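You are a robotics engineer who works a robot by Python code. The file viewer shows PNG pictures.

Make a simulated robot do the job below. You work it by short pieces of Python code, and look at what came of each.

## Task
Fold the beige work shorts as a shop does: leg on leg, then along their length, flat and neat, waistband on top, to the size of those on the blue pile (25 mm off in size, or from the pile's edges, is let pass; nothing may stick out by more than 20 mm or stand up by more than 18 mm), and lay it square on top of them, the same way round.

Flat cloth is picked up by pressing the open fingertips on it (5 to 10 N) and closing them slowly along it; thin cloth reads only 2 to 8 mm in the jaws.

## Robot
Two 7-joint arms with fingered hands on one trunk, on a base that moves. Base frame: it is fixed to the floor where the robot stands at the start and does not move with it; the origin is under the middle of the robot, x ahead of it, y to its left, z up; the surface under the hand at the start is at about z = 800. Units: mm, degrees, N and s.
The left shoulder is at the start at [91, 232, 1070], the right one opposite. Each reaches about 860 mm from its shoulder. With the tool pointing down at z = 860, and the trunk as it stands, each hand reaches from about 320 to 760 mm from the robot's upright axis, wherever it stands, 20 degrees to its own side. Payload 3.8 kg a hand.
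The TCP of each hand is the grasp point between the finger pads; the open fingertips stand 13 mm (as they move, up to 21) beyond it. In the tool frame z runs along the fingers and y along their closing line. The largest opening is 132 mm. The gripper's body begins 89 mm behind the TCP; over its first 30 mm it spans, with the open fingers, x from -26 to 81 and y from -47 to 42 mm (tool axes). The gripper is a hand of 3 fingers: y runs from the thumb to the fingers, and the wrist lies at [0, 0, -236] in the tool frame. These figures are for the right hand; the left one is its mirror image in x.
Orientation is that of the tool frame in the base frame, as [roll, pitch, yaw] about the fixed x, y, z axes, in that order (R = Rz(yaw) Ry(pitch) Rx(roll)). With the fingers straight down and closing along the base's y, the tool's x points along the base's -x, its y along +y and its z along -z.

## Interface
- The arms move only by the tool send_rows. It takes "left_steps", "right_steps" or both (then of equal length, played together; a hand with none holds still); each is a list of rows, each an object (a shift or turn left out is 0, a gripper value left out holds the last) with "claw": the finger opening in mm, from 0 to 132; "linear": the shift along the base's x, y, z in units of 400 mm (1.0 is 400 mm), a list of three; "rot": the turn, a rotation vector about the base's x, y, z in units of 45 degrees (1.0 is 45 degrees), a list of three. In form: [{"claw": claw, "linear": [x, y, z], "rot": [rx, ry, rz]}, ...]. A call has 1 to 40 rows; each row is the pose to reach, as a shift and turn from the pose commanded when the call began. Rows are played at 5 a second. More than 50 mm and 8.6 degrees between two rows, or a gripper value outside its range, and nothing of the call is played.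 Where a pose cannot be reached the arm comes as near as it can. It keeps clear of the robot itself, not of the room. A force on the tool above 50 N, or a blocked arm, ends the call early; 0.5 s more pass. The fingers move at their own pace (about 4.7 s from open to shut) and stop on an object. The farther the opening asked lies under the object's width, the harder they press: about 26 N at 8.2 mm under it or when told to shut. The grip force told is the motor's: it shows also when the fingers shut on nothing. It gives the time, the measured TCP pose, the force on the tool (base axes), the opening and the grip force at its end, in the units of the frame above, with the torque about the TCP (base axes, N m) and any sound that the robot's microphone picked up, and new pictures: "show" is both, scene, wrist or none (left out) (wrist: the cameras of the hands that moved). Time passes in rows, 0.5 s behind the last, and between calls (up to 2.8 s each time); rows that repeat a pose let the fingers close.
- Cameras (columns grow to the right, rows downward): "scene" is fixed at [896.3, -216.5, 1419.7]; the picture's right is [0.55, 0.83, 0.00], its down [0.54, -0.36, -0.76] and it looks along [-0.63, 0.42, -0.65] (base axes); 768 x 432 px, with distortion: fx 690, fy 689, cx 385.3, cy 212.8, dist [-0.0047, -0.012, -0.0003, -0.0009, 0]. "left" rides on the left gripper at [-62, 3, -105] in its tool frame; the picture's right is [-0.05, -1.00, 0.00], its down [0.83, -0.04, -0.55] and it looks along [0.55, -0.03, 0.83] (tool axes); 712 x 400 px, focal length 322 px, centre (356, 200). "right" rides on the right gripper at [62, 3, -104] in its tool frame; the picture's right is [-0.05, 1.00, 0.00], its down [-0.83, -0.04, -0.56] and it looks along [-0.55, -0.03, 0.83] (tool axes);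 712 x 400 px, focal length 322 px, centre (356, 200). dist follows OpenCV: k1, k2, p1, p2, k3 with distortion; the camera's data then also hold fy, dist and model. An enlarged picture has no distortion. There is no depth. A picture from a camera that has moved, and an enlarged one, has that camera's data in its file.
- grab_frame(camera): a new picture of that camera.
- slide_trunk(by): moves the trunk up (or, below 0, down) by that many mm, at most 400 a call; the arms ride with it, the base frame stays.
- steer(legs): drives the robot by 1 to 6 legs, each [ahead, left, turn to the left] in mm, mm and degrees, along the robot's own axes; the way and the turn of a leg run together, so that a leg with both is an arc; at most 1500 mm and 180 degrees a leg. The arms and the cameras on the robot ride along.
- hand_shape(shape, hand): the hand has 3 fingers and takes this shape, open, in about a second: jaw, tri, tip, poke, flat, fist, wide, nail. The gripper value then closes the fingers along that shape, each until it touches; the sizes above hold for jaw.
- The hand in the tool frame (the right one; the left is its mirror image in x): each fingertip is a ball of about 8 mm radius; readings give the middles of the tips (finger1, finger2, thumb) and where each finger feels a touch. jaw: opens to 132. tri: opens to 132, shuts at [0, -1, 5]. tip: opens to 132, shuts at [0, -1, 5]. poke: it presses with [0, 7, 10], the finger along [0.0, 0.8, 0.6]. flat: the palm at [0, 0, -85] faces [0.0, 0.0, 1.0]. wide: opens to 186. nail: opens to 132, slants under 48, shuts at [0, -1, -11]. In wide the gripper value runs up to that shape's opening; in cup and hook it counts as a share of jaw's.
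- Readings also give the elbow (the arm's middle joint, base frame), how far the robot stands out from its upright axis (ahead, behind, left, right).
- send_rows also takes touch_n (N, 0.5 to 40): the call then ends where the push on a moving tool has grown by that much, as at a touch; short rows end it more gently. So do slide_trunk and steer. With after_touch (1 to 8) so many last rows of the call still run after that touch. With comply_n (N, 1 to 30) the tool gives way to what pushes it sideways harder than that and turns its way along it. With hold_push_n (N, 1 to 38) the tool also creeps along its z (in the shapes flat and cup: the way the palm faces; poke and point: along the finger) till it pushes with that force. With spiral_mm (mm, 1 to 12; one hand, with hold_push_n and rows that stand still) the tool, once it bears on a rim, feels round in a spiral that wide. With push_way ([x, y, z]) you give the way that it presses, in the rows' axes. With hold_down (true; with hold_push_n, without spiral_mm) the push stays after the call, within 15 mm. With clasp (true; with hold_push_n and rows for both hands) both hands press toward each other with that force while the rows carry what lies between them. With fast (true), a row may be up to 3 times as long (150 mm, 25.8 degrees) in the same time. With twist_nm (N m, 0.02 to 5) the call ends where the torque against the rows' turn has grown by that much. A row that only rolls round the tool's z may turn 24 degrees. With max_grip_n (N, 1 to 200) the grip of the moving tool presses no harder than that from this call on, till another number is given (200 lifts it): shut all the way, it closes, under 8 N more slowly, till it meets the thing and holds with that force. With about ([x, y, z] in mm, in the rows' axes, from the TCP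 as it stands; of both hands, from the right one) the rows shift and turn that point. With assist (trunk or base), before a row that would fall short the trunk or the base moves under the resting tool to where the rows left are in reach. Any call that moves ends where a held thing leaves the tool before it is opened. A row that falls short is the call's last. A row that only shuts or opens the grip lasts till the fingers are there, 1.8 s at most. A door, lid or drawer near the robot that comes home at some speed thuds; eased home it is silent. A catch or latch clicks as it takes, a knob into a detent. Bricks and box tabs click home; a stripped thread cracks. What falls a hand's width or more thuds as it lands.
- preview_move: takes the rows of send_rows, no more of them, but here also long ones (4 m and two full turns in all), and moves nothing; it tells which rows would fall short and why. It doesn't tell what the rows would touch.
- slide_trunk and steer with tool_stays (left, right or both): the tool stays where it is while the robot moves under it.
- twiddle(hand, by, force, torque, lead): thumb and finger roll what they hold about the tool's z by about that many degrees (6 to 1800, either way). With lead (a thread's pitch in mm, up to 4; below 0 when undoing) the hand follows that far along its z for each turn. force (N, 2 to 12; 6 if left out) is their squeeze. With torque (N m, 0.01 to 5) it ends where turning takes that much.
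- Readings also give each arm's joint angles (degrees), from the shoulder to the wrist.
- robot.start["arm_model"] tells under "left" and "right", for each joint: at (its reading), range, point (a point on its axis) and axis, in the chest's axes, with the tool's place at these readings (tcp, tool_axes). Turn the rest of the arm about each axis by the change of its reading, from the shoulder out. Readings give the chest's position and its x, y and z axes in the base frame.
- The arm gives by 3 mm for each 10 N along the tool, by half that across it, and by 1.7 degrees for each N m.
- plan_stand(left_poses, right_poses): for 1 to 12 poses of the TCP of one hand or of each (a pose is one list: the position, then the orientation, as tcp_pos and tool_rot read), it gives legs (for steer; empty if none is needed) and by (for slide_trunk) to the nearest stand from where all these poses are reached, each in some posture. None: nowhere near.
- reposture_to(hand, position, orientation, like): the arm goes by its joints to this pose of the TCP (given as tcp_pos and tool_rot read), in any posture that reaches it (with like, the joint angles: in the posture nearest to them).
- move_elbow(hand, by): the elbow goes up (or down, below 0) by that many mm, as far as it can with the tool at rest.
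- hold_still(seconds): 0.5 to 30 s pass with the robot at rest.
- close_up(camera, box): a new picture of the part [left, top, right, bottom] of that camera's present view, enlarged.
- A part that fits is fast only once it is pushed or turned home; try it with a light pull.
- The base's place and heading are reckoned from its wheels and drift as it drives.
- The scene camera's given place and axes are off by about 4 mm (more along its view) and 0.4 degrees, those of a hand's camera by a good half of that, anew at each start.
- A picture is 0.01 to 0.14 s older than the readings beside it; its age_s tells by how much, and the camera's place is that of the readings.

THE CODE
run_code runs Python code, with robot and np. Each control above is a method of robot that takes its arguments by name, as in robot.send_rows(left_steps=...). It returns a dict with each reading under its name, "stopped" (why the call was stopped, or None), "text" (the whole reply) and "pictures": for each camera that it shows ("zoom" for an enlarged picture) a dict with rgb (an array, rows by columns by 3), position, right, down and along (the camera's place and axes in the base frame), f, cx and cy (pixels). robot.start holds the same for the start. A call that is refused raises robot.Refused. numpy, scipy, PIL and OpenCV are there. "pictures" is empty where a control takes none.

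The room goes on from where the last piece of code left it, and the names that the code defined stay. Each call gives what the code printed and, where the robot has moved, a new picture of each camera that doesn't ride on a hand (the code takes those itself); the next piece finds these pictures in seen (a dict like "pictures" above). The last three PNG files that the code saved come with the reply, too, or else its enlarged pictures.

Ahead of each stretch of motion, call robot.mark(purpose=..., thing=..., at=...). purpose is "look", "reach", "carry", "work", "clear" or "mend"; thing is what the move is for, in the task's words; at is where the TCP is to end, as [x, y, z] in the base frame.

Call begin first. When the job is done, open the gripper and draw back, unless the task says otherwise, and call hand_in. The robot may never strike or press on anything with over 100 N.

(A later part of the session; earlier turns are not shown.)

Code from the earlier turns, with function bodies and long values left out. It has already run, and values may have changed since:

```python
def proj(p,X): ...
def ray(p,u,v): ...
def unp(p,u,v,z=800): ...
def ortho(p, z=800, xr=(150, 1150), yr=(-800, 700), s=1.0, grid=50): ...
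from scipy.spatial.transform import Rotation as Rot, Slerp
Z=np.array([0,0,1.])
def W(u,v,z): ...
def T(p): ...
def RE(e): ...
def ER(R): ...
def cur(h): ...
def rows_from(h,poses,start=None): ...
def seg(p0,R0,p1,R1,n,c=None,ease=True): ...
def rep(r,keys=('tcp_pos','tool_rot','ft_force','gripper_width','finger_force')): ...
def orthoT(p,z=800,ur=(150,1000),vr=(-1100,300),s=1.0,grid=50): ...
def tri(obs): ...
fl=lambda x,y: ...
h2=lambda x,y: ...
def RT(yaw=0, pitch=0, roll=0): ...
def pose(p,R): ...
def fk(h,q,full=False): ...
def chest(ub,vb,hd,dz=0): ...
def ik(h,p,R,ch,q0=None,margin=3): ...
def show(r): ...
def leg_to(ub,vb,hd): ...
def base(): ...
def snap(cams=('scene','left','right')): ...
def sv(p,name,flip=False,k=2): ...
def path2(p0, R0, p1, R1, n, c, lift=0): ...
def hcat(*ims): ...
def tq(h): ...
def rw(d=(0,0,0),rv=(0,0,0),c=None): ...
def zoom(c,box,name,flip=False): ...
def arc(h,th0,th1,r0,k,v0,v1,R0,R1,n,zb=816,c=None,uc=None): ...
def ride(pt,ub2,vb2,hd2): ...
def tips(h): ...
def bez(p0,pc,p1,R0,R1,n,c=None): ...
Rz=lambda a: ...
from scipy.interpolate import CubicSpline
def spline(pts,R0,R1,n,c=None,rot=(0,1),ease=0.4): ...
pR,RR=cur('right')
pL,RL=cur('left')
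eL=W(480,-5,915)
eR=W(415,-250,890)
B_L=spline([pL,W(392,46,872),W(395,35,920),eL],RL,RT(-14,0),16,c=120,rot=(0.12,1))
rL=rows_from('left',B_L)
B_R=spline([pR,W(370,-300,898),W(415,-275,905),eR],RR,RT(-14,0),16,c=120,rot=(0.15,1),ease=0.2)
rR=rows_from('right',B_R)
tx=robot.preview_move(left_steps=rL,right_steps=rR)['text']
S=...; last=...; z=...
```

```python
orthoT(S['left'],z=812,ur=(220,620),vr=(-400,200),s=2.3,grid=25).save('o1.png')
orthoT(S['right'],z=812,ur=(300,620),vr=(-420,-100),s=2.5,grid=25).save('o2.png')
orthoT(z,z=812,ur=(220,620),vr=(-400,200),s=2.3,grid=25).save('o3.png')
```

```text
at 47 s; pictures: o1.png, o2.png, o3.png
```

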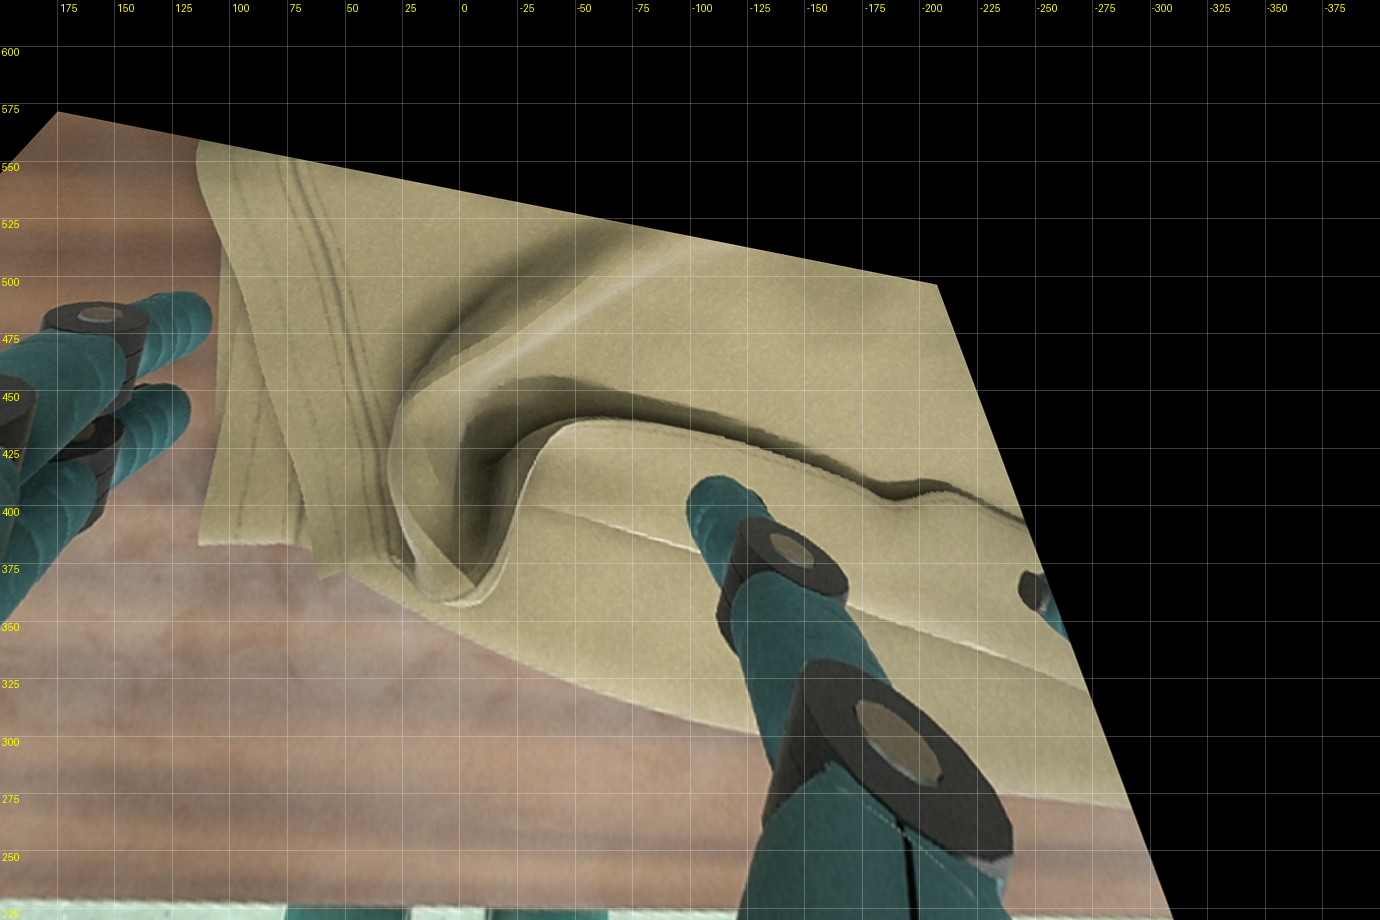

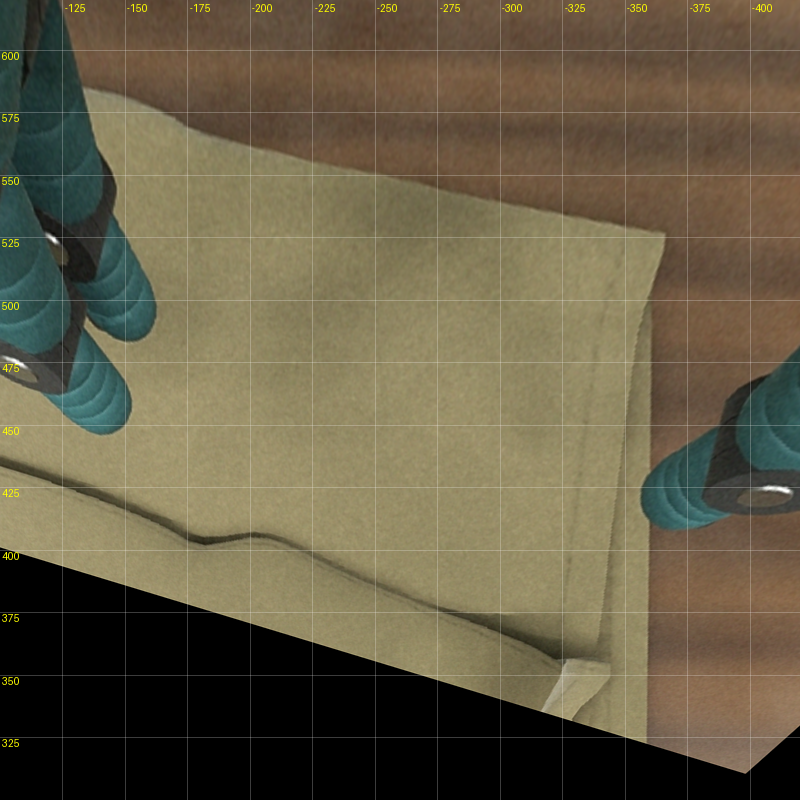

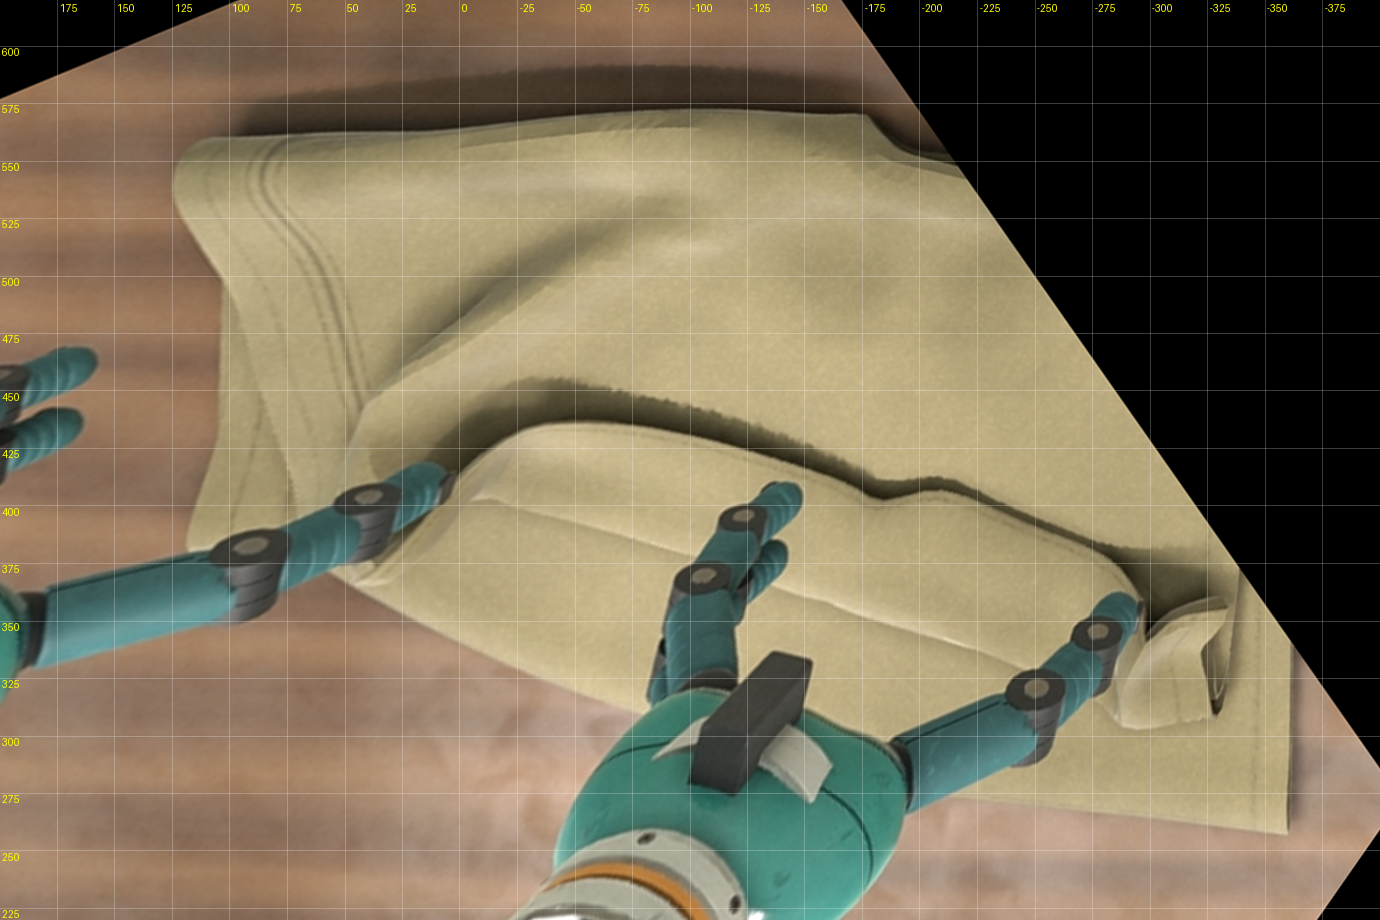

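```python
pR,RR=cur('right');pL,RL=cur('left')
RsL=Rz(-14)*RT(0,0,8); RsR=Rz(-14)*RT(0,0,0.5)
thL=np.array([0,-68.5,3.7])
sL=W(463,-80,810+8+9)-RsL.apply(thL); sR=W(424,-250,823+9)
print(T(sL),T(sL+RsL.apply([0,68.5,5])))
robot.mark(purpose='mend',thing='folded-back edge of the beige work shorts',at=list(map(float,sR-Z*7)))
last=robot.send_rows(left_steps=rows_from('left',path2(pL,RL,sL,RsL,5,120)),right_steps=rows_from('right',path2(pR,RR,sR,RsR,5,120))); rep(last)
last=robot.send_rows(left_steps=[rw()]*5,right_steps=[rw()]*5,hold_push_n=2); rep(last); print(tq('left'),tq('right'))
print([T(t) for t in tips('left')],[T(t) for t in tips('right')])
```

```text
[479.3 -14.7 840.2] [495.9  51.8 844.8]
t 48.9 stopped None
left uvz [479.5 -14.7 840.4] tcp_pos=[452.1, 160.5, 840.4] tool_rot=[172.1, 0.4, -172.8] ft_force=[-0.1, 0.2, 0.0] gripper_width=119.5 finger_force=0.0
right uvz [ 424.  -250.   831.7] tcp_pos=[485.8, -78.9, 831.7] tool_rot=[179.7, 0.2, -172.8] ft_force=[0.1, 0.0, 0.2] gripper_width=119.0 finger_force=0.0
t 50.2 stopped None
left uvz [479.9 -14.4 837. ] tcp_pos=[452.4, 160.9, 837.0] tool_rot=[172.1, 0.4, -172.8] ft_force=[-0.2, 0.0, 0.2] gripper_width=119.5 finger_force=0.0
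right uvz [ 424.1 -249.8  828.3] tcp_pos=[485.9, -78.7, 828.3] tool_rot=[179.7, 0.2, -172.8] ft_force=[0.2, -0.1, 0.2] gripper_width=119.0 finger_force=0.1
('F', array([-0.2,  0.1,  0.2]), 'tau(mNm)', array([-29.5, -20.7,   0. ])) ('F', array([ 0.2, -0.2,  0.2]), 'tau(mNm)', array([10.9, 28. , 10. ]))
[array([508.2,  48.4, 841.6]), array([484.9,  53.3, 841.2]), array([463.8, -79.8, 823.9])] [array([ 429.2, -181.2,  824.2]), array([ 452.1, -186.8,  823.1]), array([ 406.8, -316.5,  823.7])]
at 50 s; pictures: scene
```

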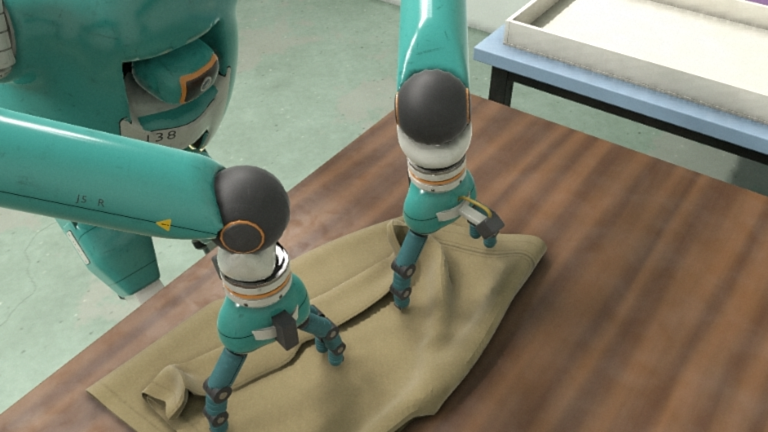

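```python
dn=[rw((0,0,-1.5*i)) for i in range(1,9)]
last=robot.send_rows(left_steps=dn,right_steps=dn,touch_n=1.2); rep(last); print(tq('left'),tq('right'))
print([T(t) for t in tips('left')],[T(t) for t in tips('right')]); print([l for l in last['text'].split('\n') if 'touch' in l])
S=snap(); sv(S['left'],'l.png'); sv(S['right'],'r.png',True)
```

```text
t 52.2 stopped stopped in row 7 (right hand): the force on the tool changed by as much as was asked; the commanded pose now lies on the row's line, as far along as the tool got
left uvz [479.6 -14.4 828.7] tcp_pos=[452.1, 160.8, 828.7] tool_rot=[172.2, 0.4, -172.8] ft_force=[-0.1, 0.4, 0.8] gripper_width=119.5 finger_force=0.0
right uvz [ 423.6 -250.   820.5] tcp_pos=[485.5, -79.0, 820.5] tool_rot=[179.7, 0.2, -172.7] ft_force=[0.2, -0.2, 1.3] gripper_width=119.0 finger_force=0.0
('F', array([0.1, 0.4, 0.8]), 'tau(mNm)', array([-89.1,  -8.2,   0. ])) ('F', array([ 0.1, -0.3,  1.3]), 'tau(mNm)', array([25.9, 11.4, 10. ]))
[array([507.9,  48.4, 833.2]), array([484.5,  53.3, 832.8]), array([463.5, -79.8, 815.7])] [array([ 428.6, -181.3,  816.4]), array([ 451.5, -186.9,  815.3]), array([ 406.4, -316.7,  815.9])]
[]
at 52 s; pictures: scene, l.png, r.png
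```

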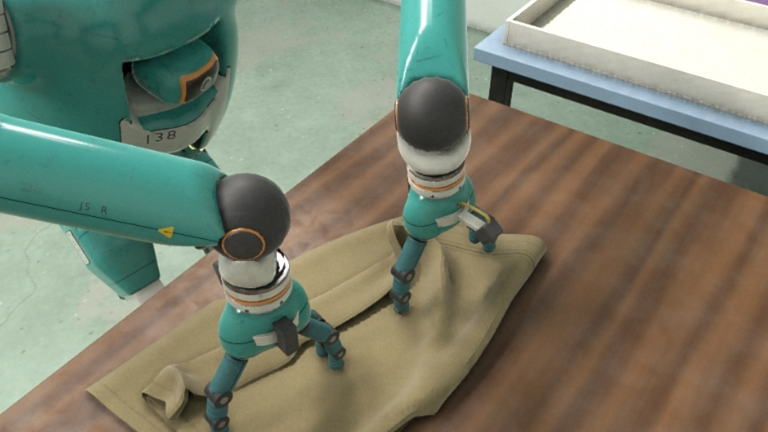

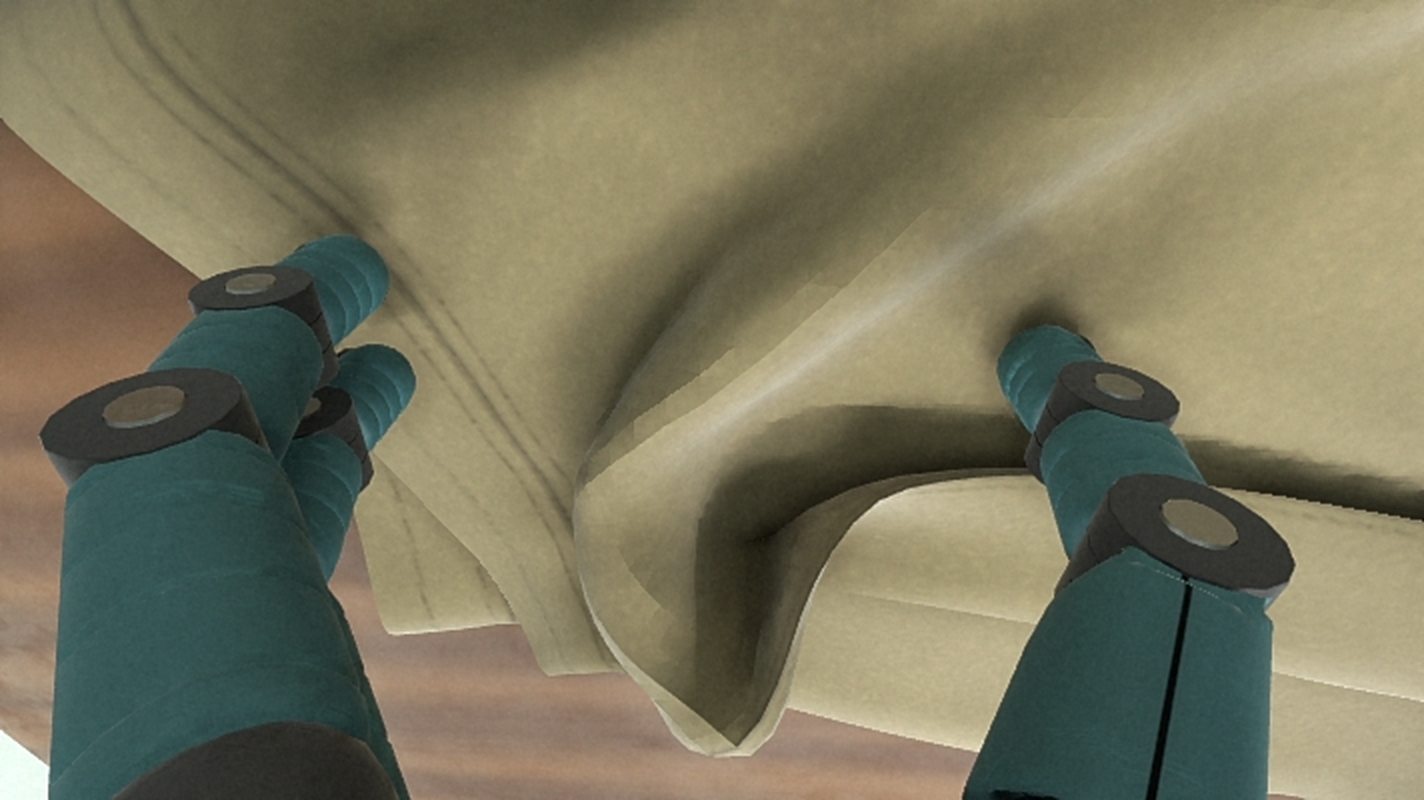

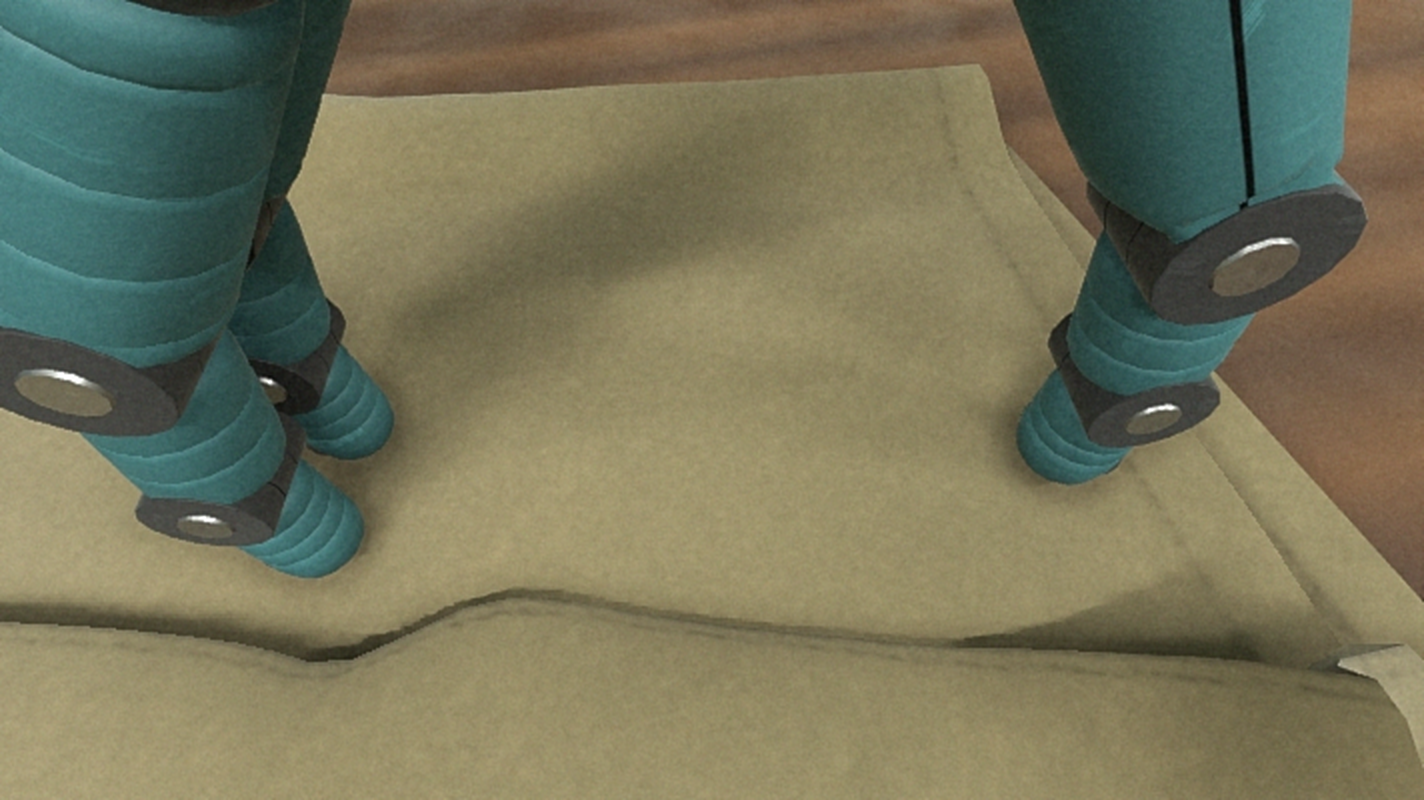

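```python
robot.mark(purpose='mend',thing='smooth out the folded-back edge of the beige work shorts',at=list(map(float,W(270,-245,824))))
L=[rw((0,0,3.5))]+[rw((-11*i*0.96,11*i*0.27,3.5)) for i in range(1,8)]
R=[rw((0,0,3.5))]+[rw((-11*i,11*i*0.06,3.5)) for i in range(1,8)]
last=robot.send_rows(left_steps=L,right_steps=R); rep(last)
S=snap(); z=zoom('scene',[60,130,580,432],'z1.png'); sv(S['left'],'l.png'); sv(S['right'],'r.png',True)
```

```text
t 54.4 stopped None
left uvz [405.9   6.3 832.2] tcp_pos=[375.9, 153.3, 832.2] tool_rot=[172.1, 0.5, -172.8] ft_force=[0.3, -0.2, 0.4] gripper_width=119.5 finger_force=0.0
right uvz [ 347.4 -245.   823.7] tcp_pos=[412.7, -102.1, 823.7] tool_rot=[179.4, -0.1, -172.8] ft_force=[0.3, 0.1, 0.1] gripper_width=119.0 finger_force=0.0
at 54 s; pictures: scene, z1.png, l.png, r.png
```

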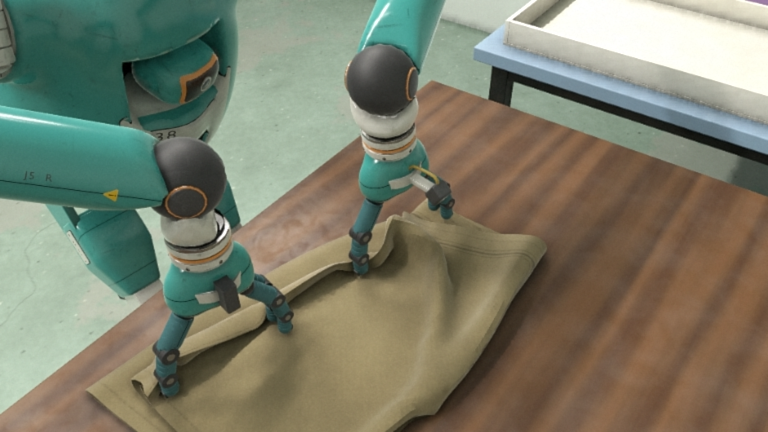

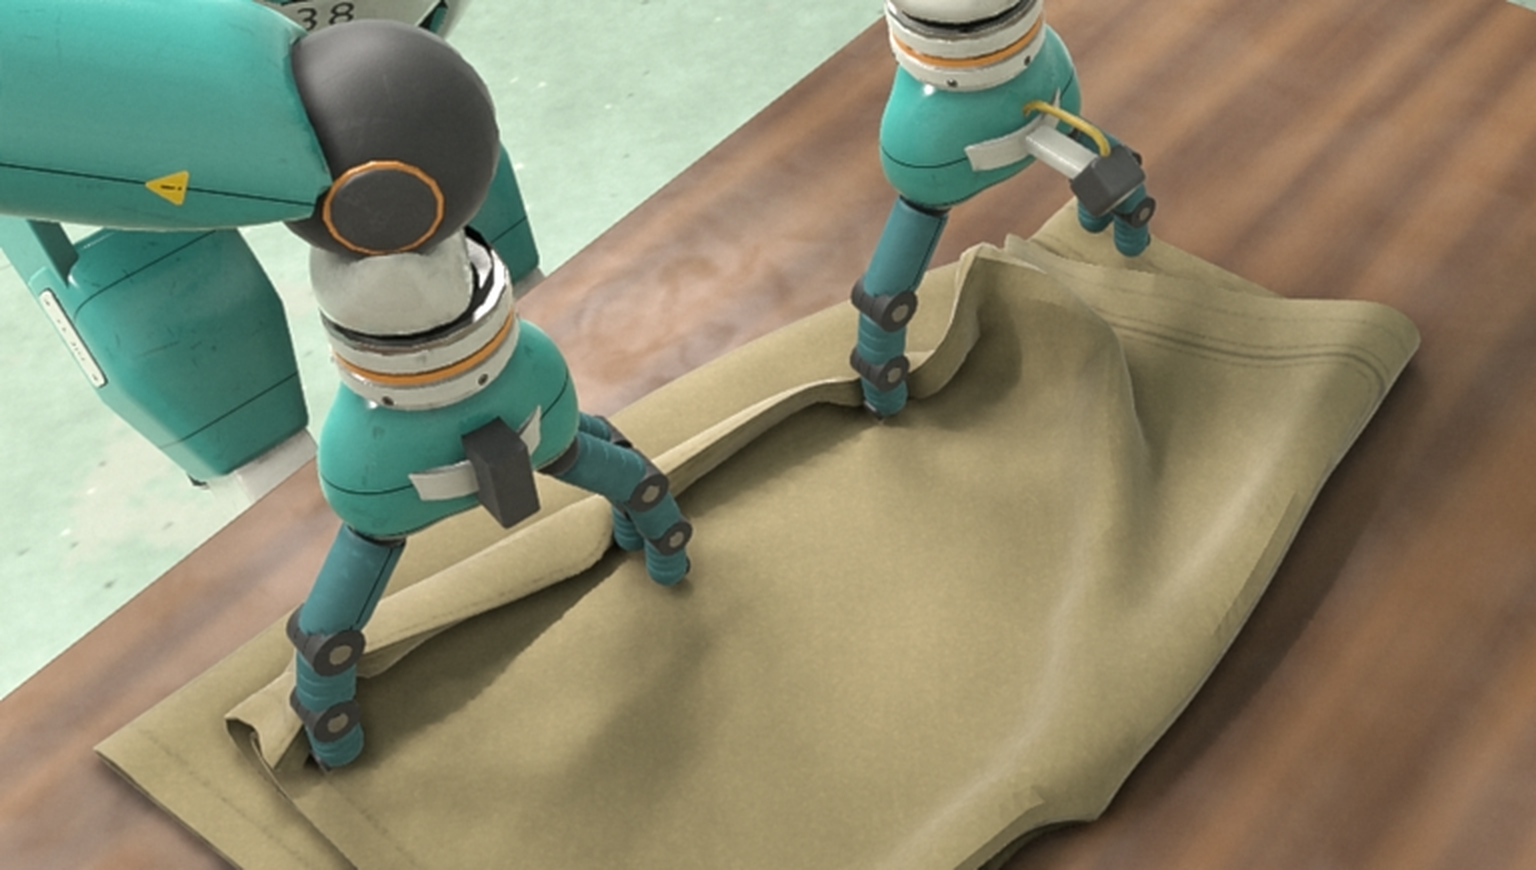

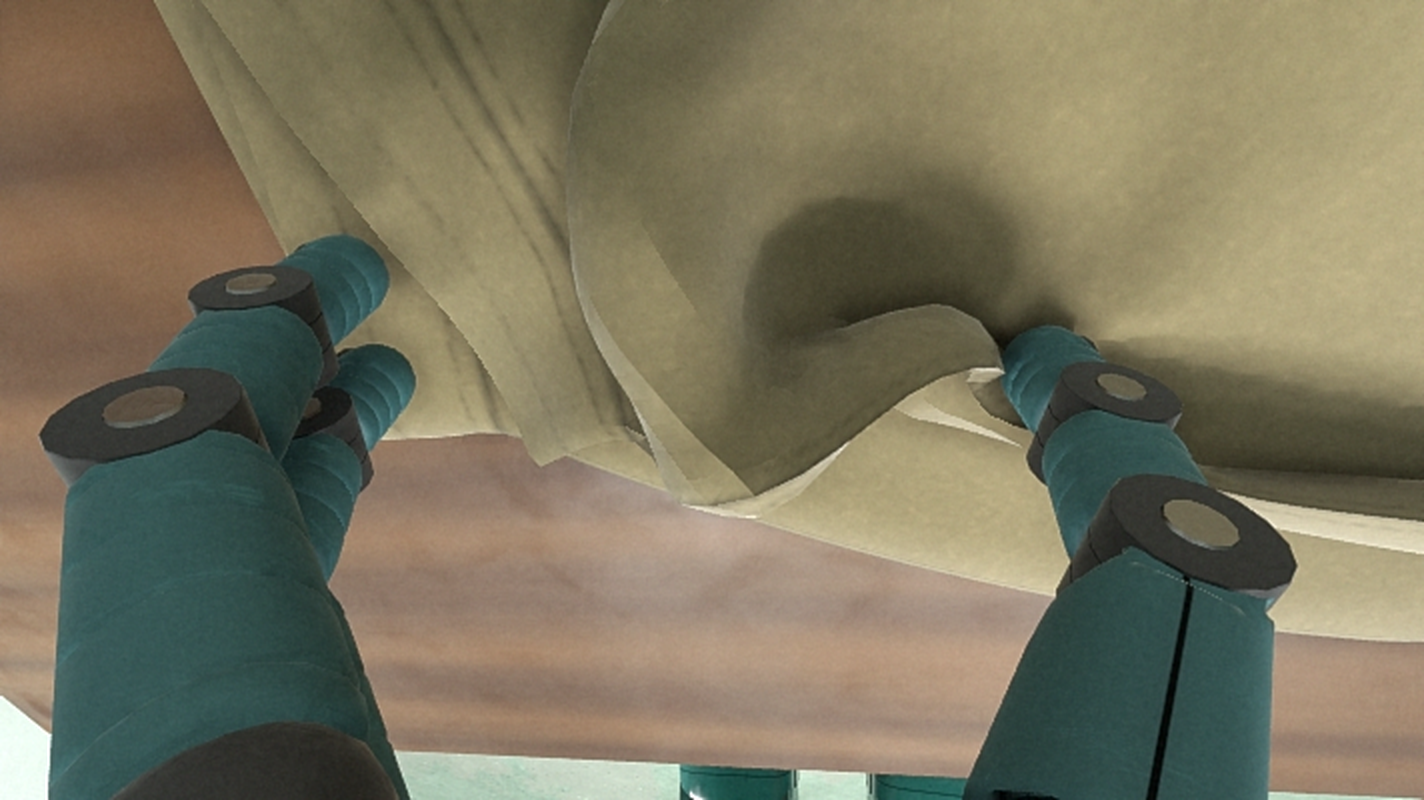

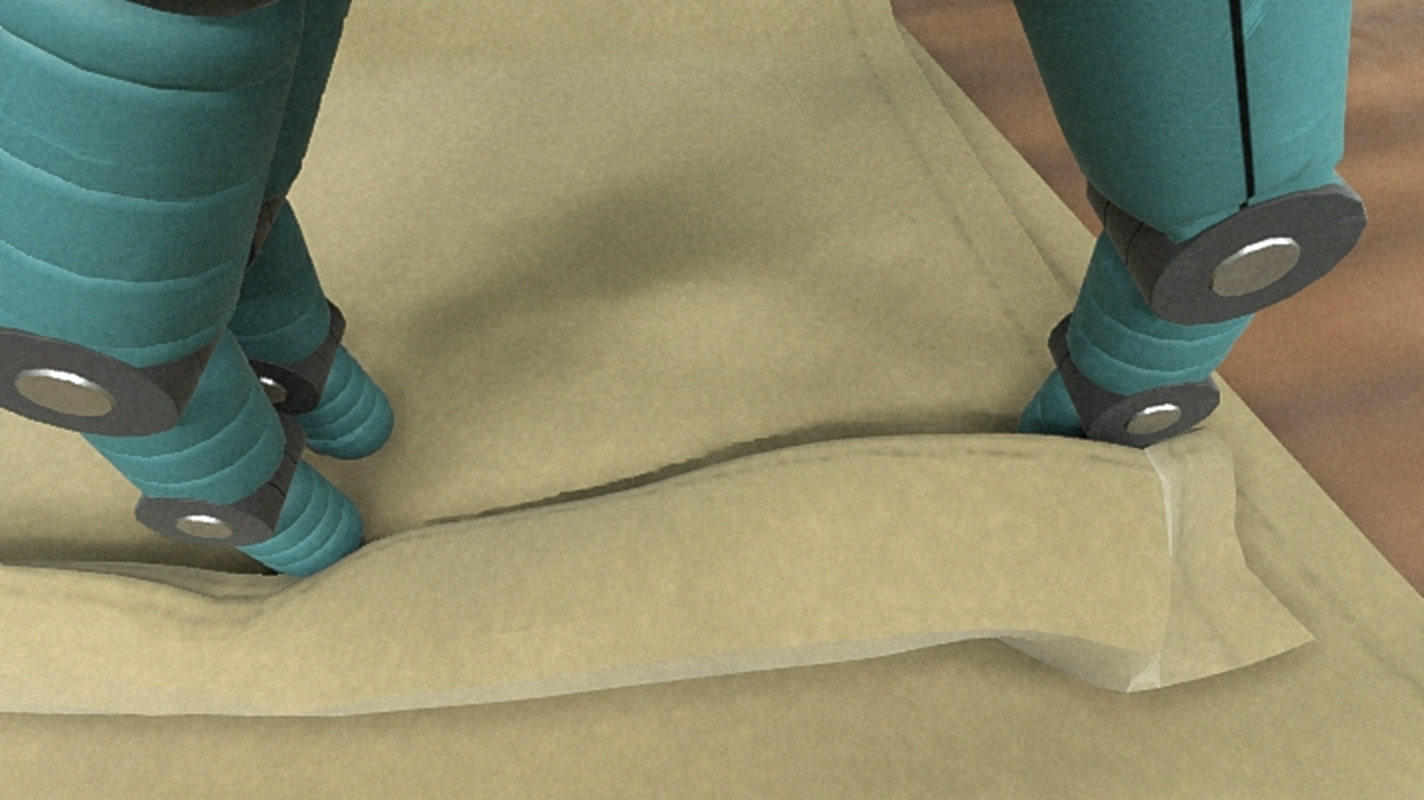

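```python
L=[rw((-11*i*0.97,11*i*0.22,min(2.5,0.8*i))) for i in range(1,10)]
R=[rw((-11*i,-11*i*0.08,min(2.5,0.8*i))) for i in range(1,10)]
last=robot.send_rows(left_steps=L,right_steps=R); rep(last)
S=snap(); z=zoom('scene',[60,130,580,432],'z1.png'); sv(S['left'],'l.png'); sv(S['right'],'r.png',True)
```

```text
t 56.8 stopped None
left uvz [310.8  28.  834.7] tcp_pos=[279.4, 139.0, 834.7] tool_rot=[172.1, 0.5, -172.9] ft_force=[0.0, 0.1, 0.0] gripper_width=119.5 finger_force=0.0
right uvz [ 248.5 -253.6  826.1] tcp_pos=[323.6, -146.0, 826.1] tool_rot=[179.5, -0.1, -172.8] ft_force=[0.2, 0.0, 0.1] gripper_width=119.0 finger_force=0.1
at 57 s; pictures: scene, z1.png, l.png, r.png
```

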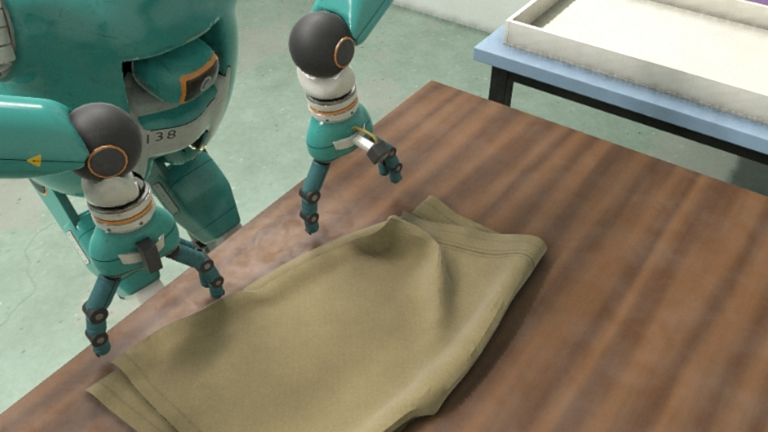

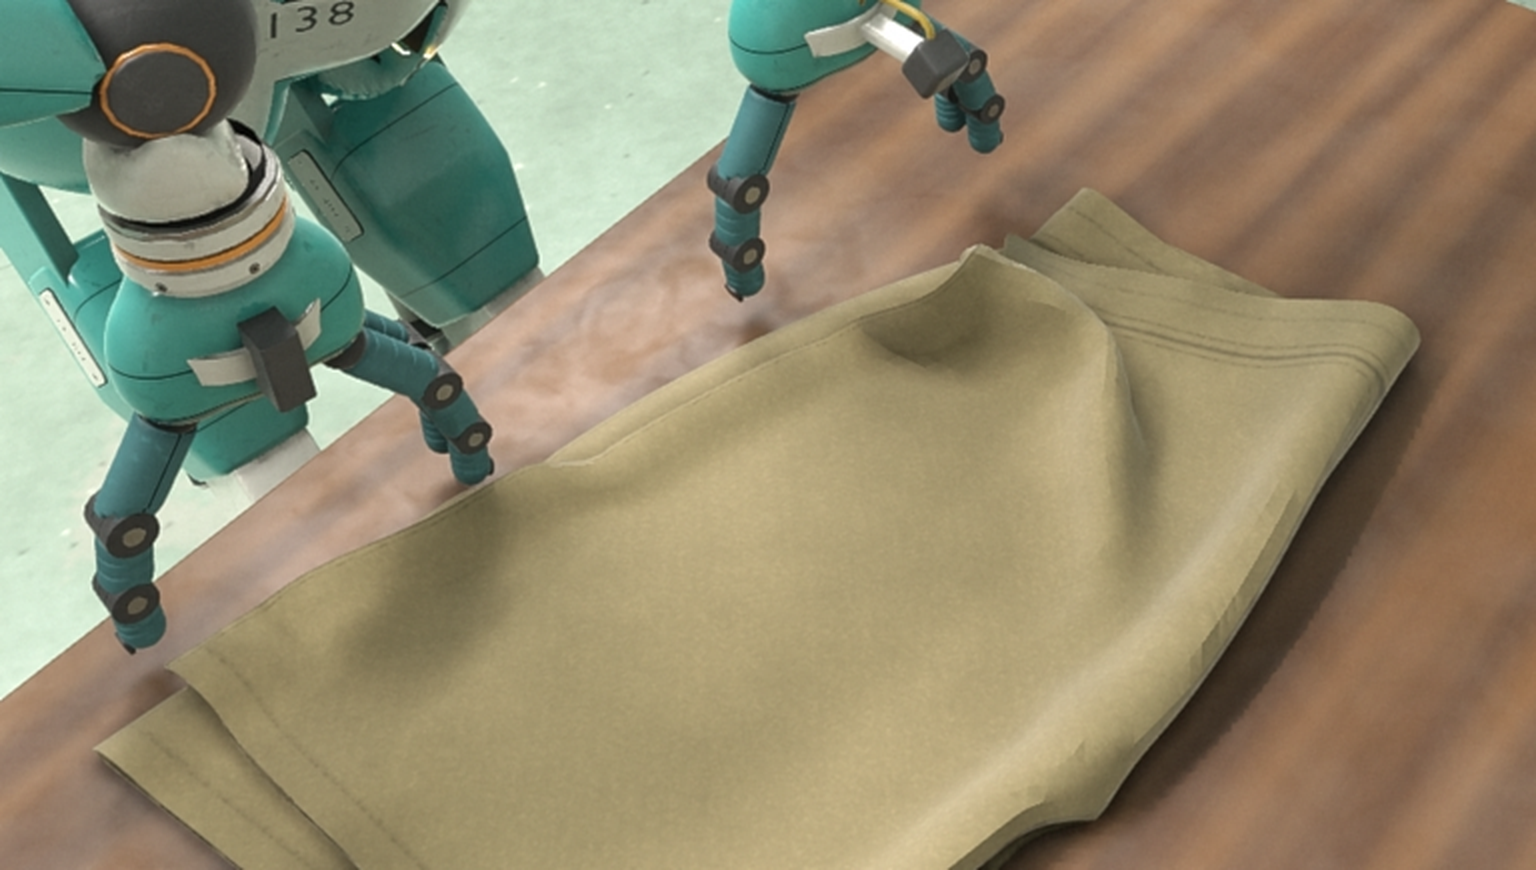

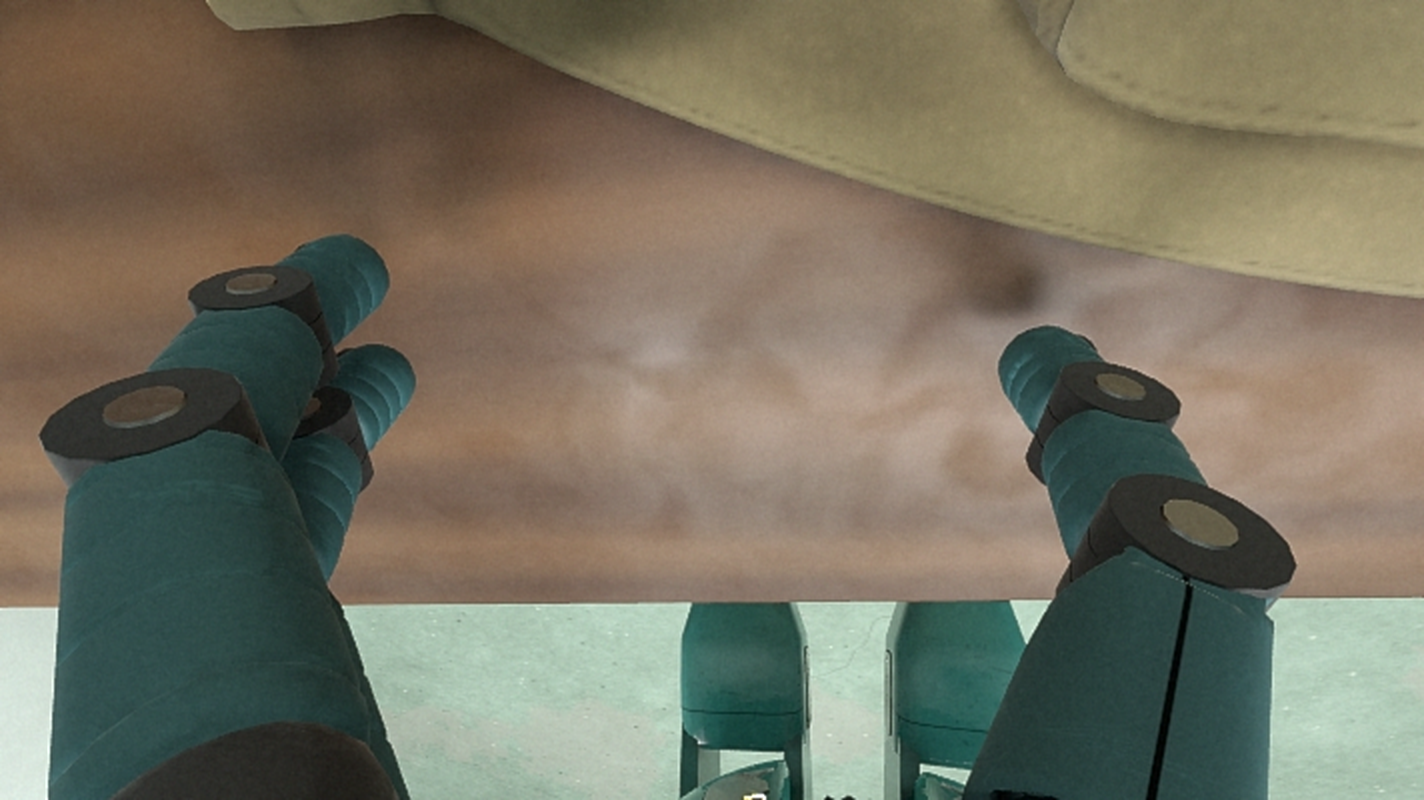

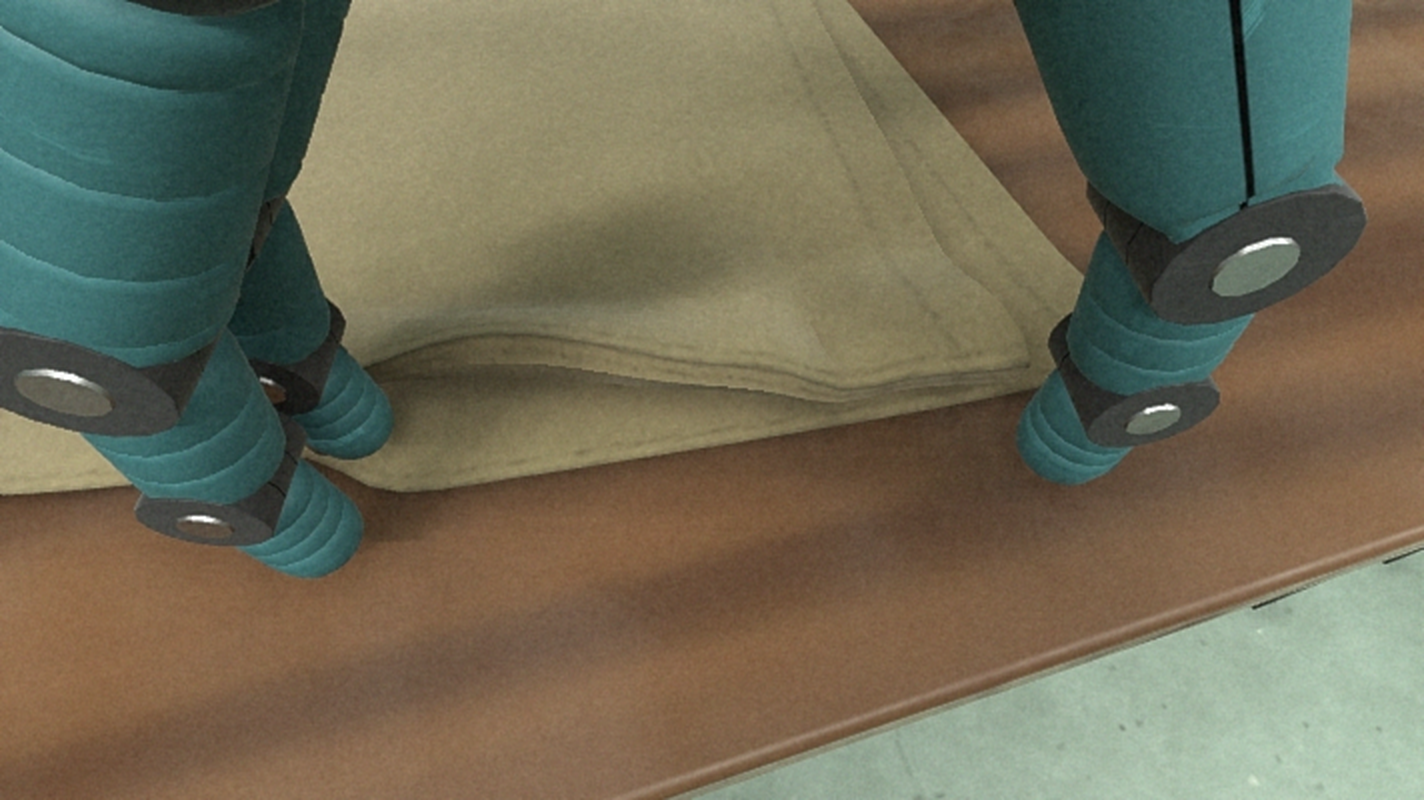

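```python
orthoT(z,z=810,ur=(220,620),vr=(-400,200),s=2.3,grid=25).save('o3.png')
zoom('scene',[330,170,570,340],'z1.png')
orthoT(S['right'],z=808,ur=(200,420),vr=(-400,-100),s=3,grid=25).save('o2.png')
```

```text
at 57 s; pictures: o3.png, z1.png, o2.png
```

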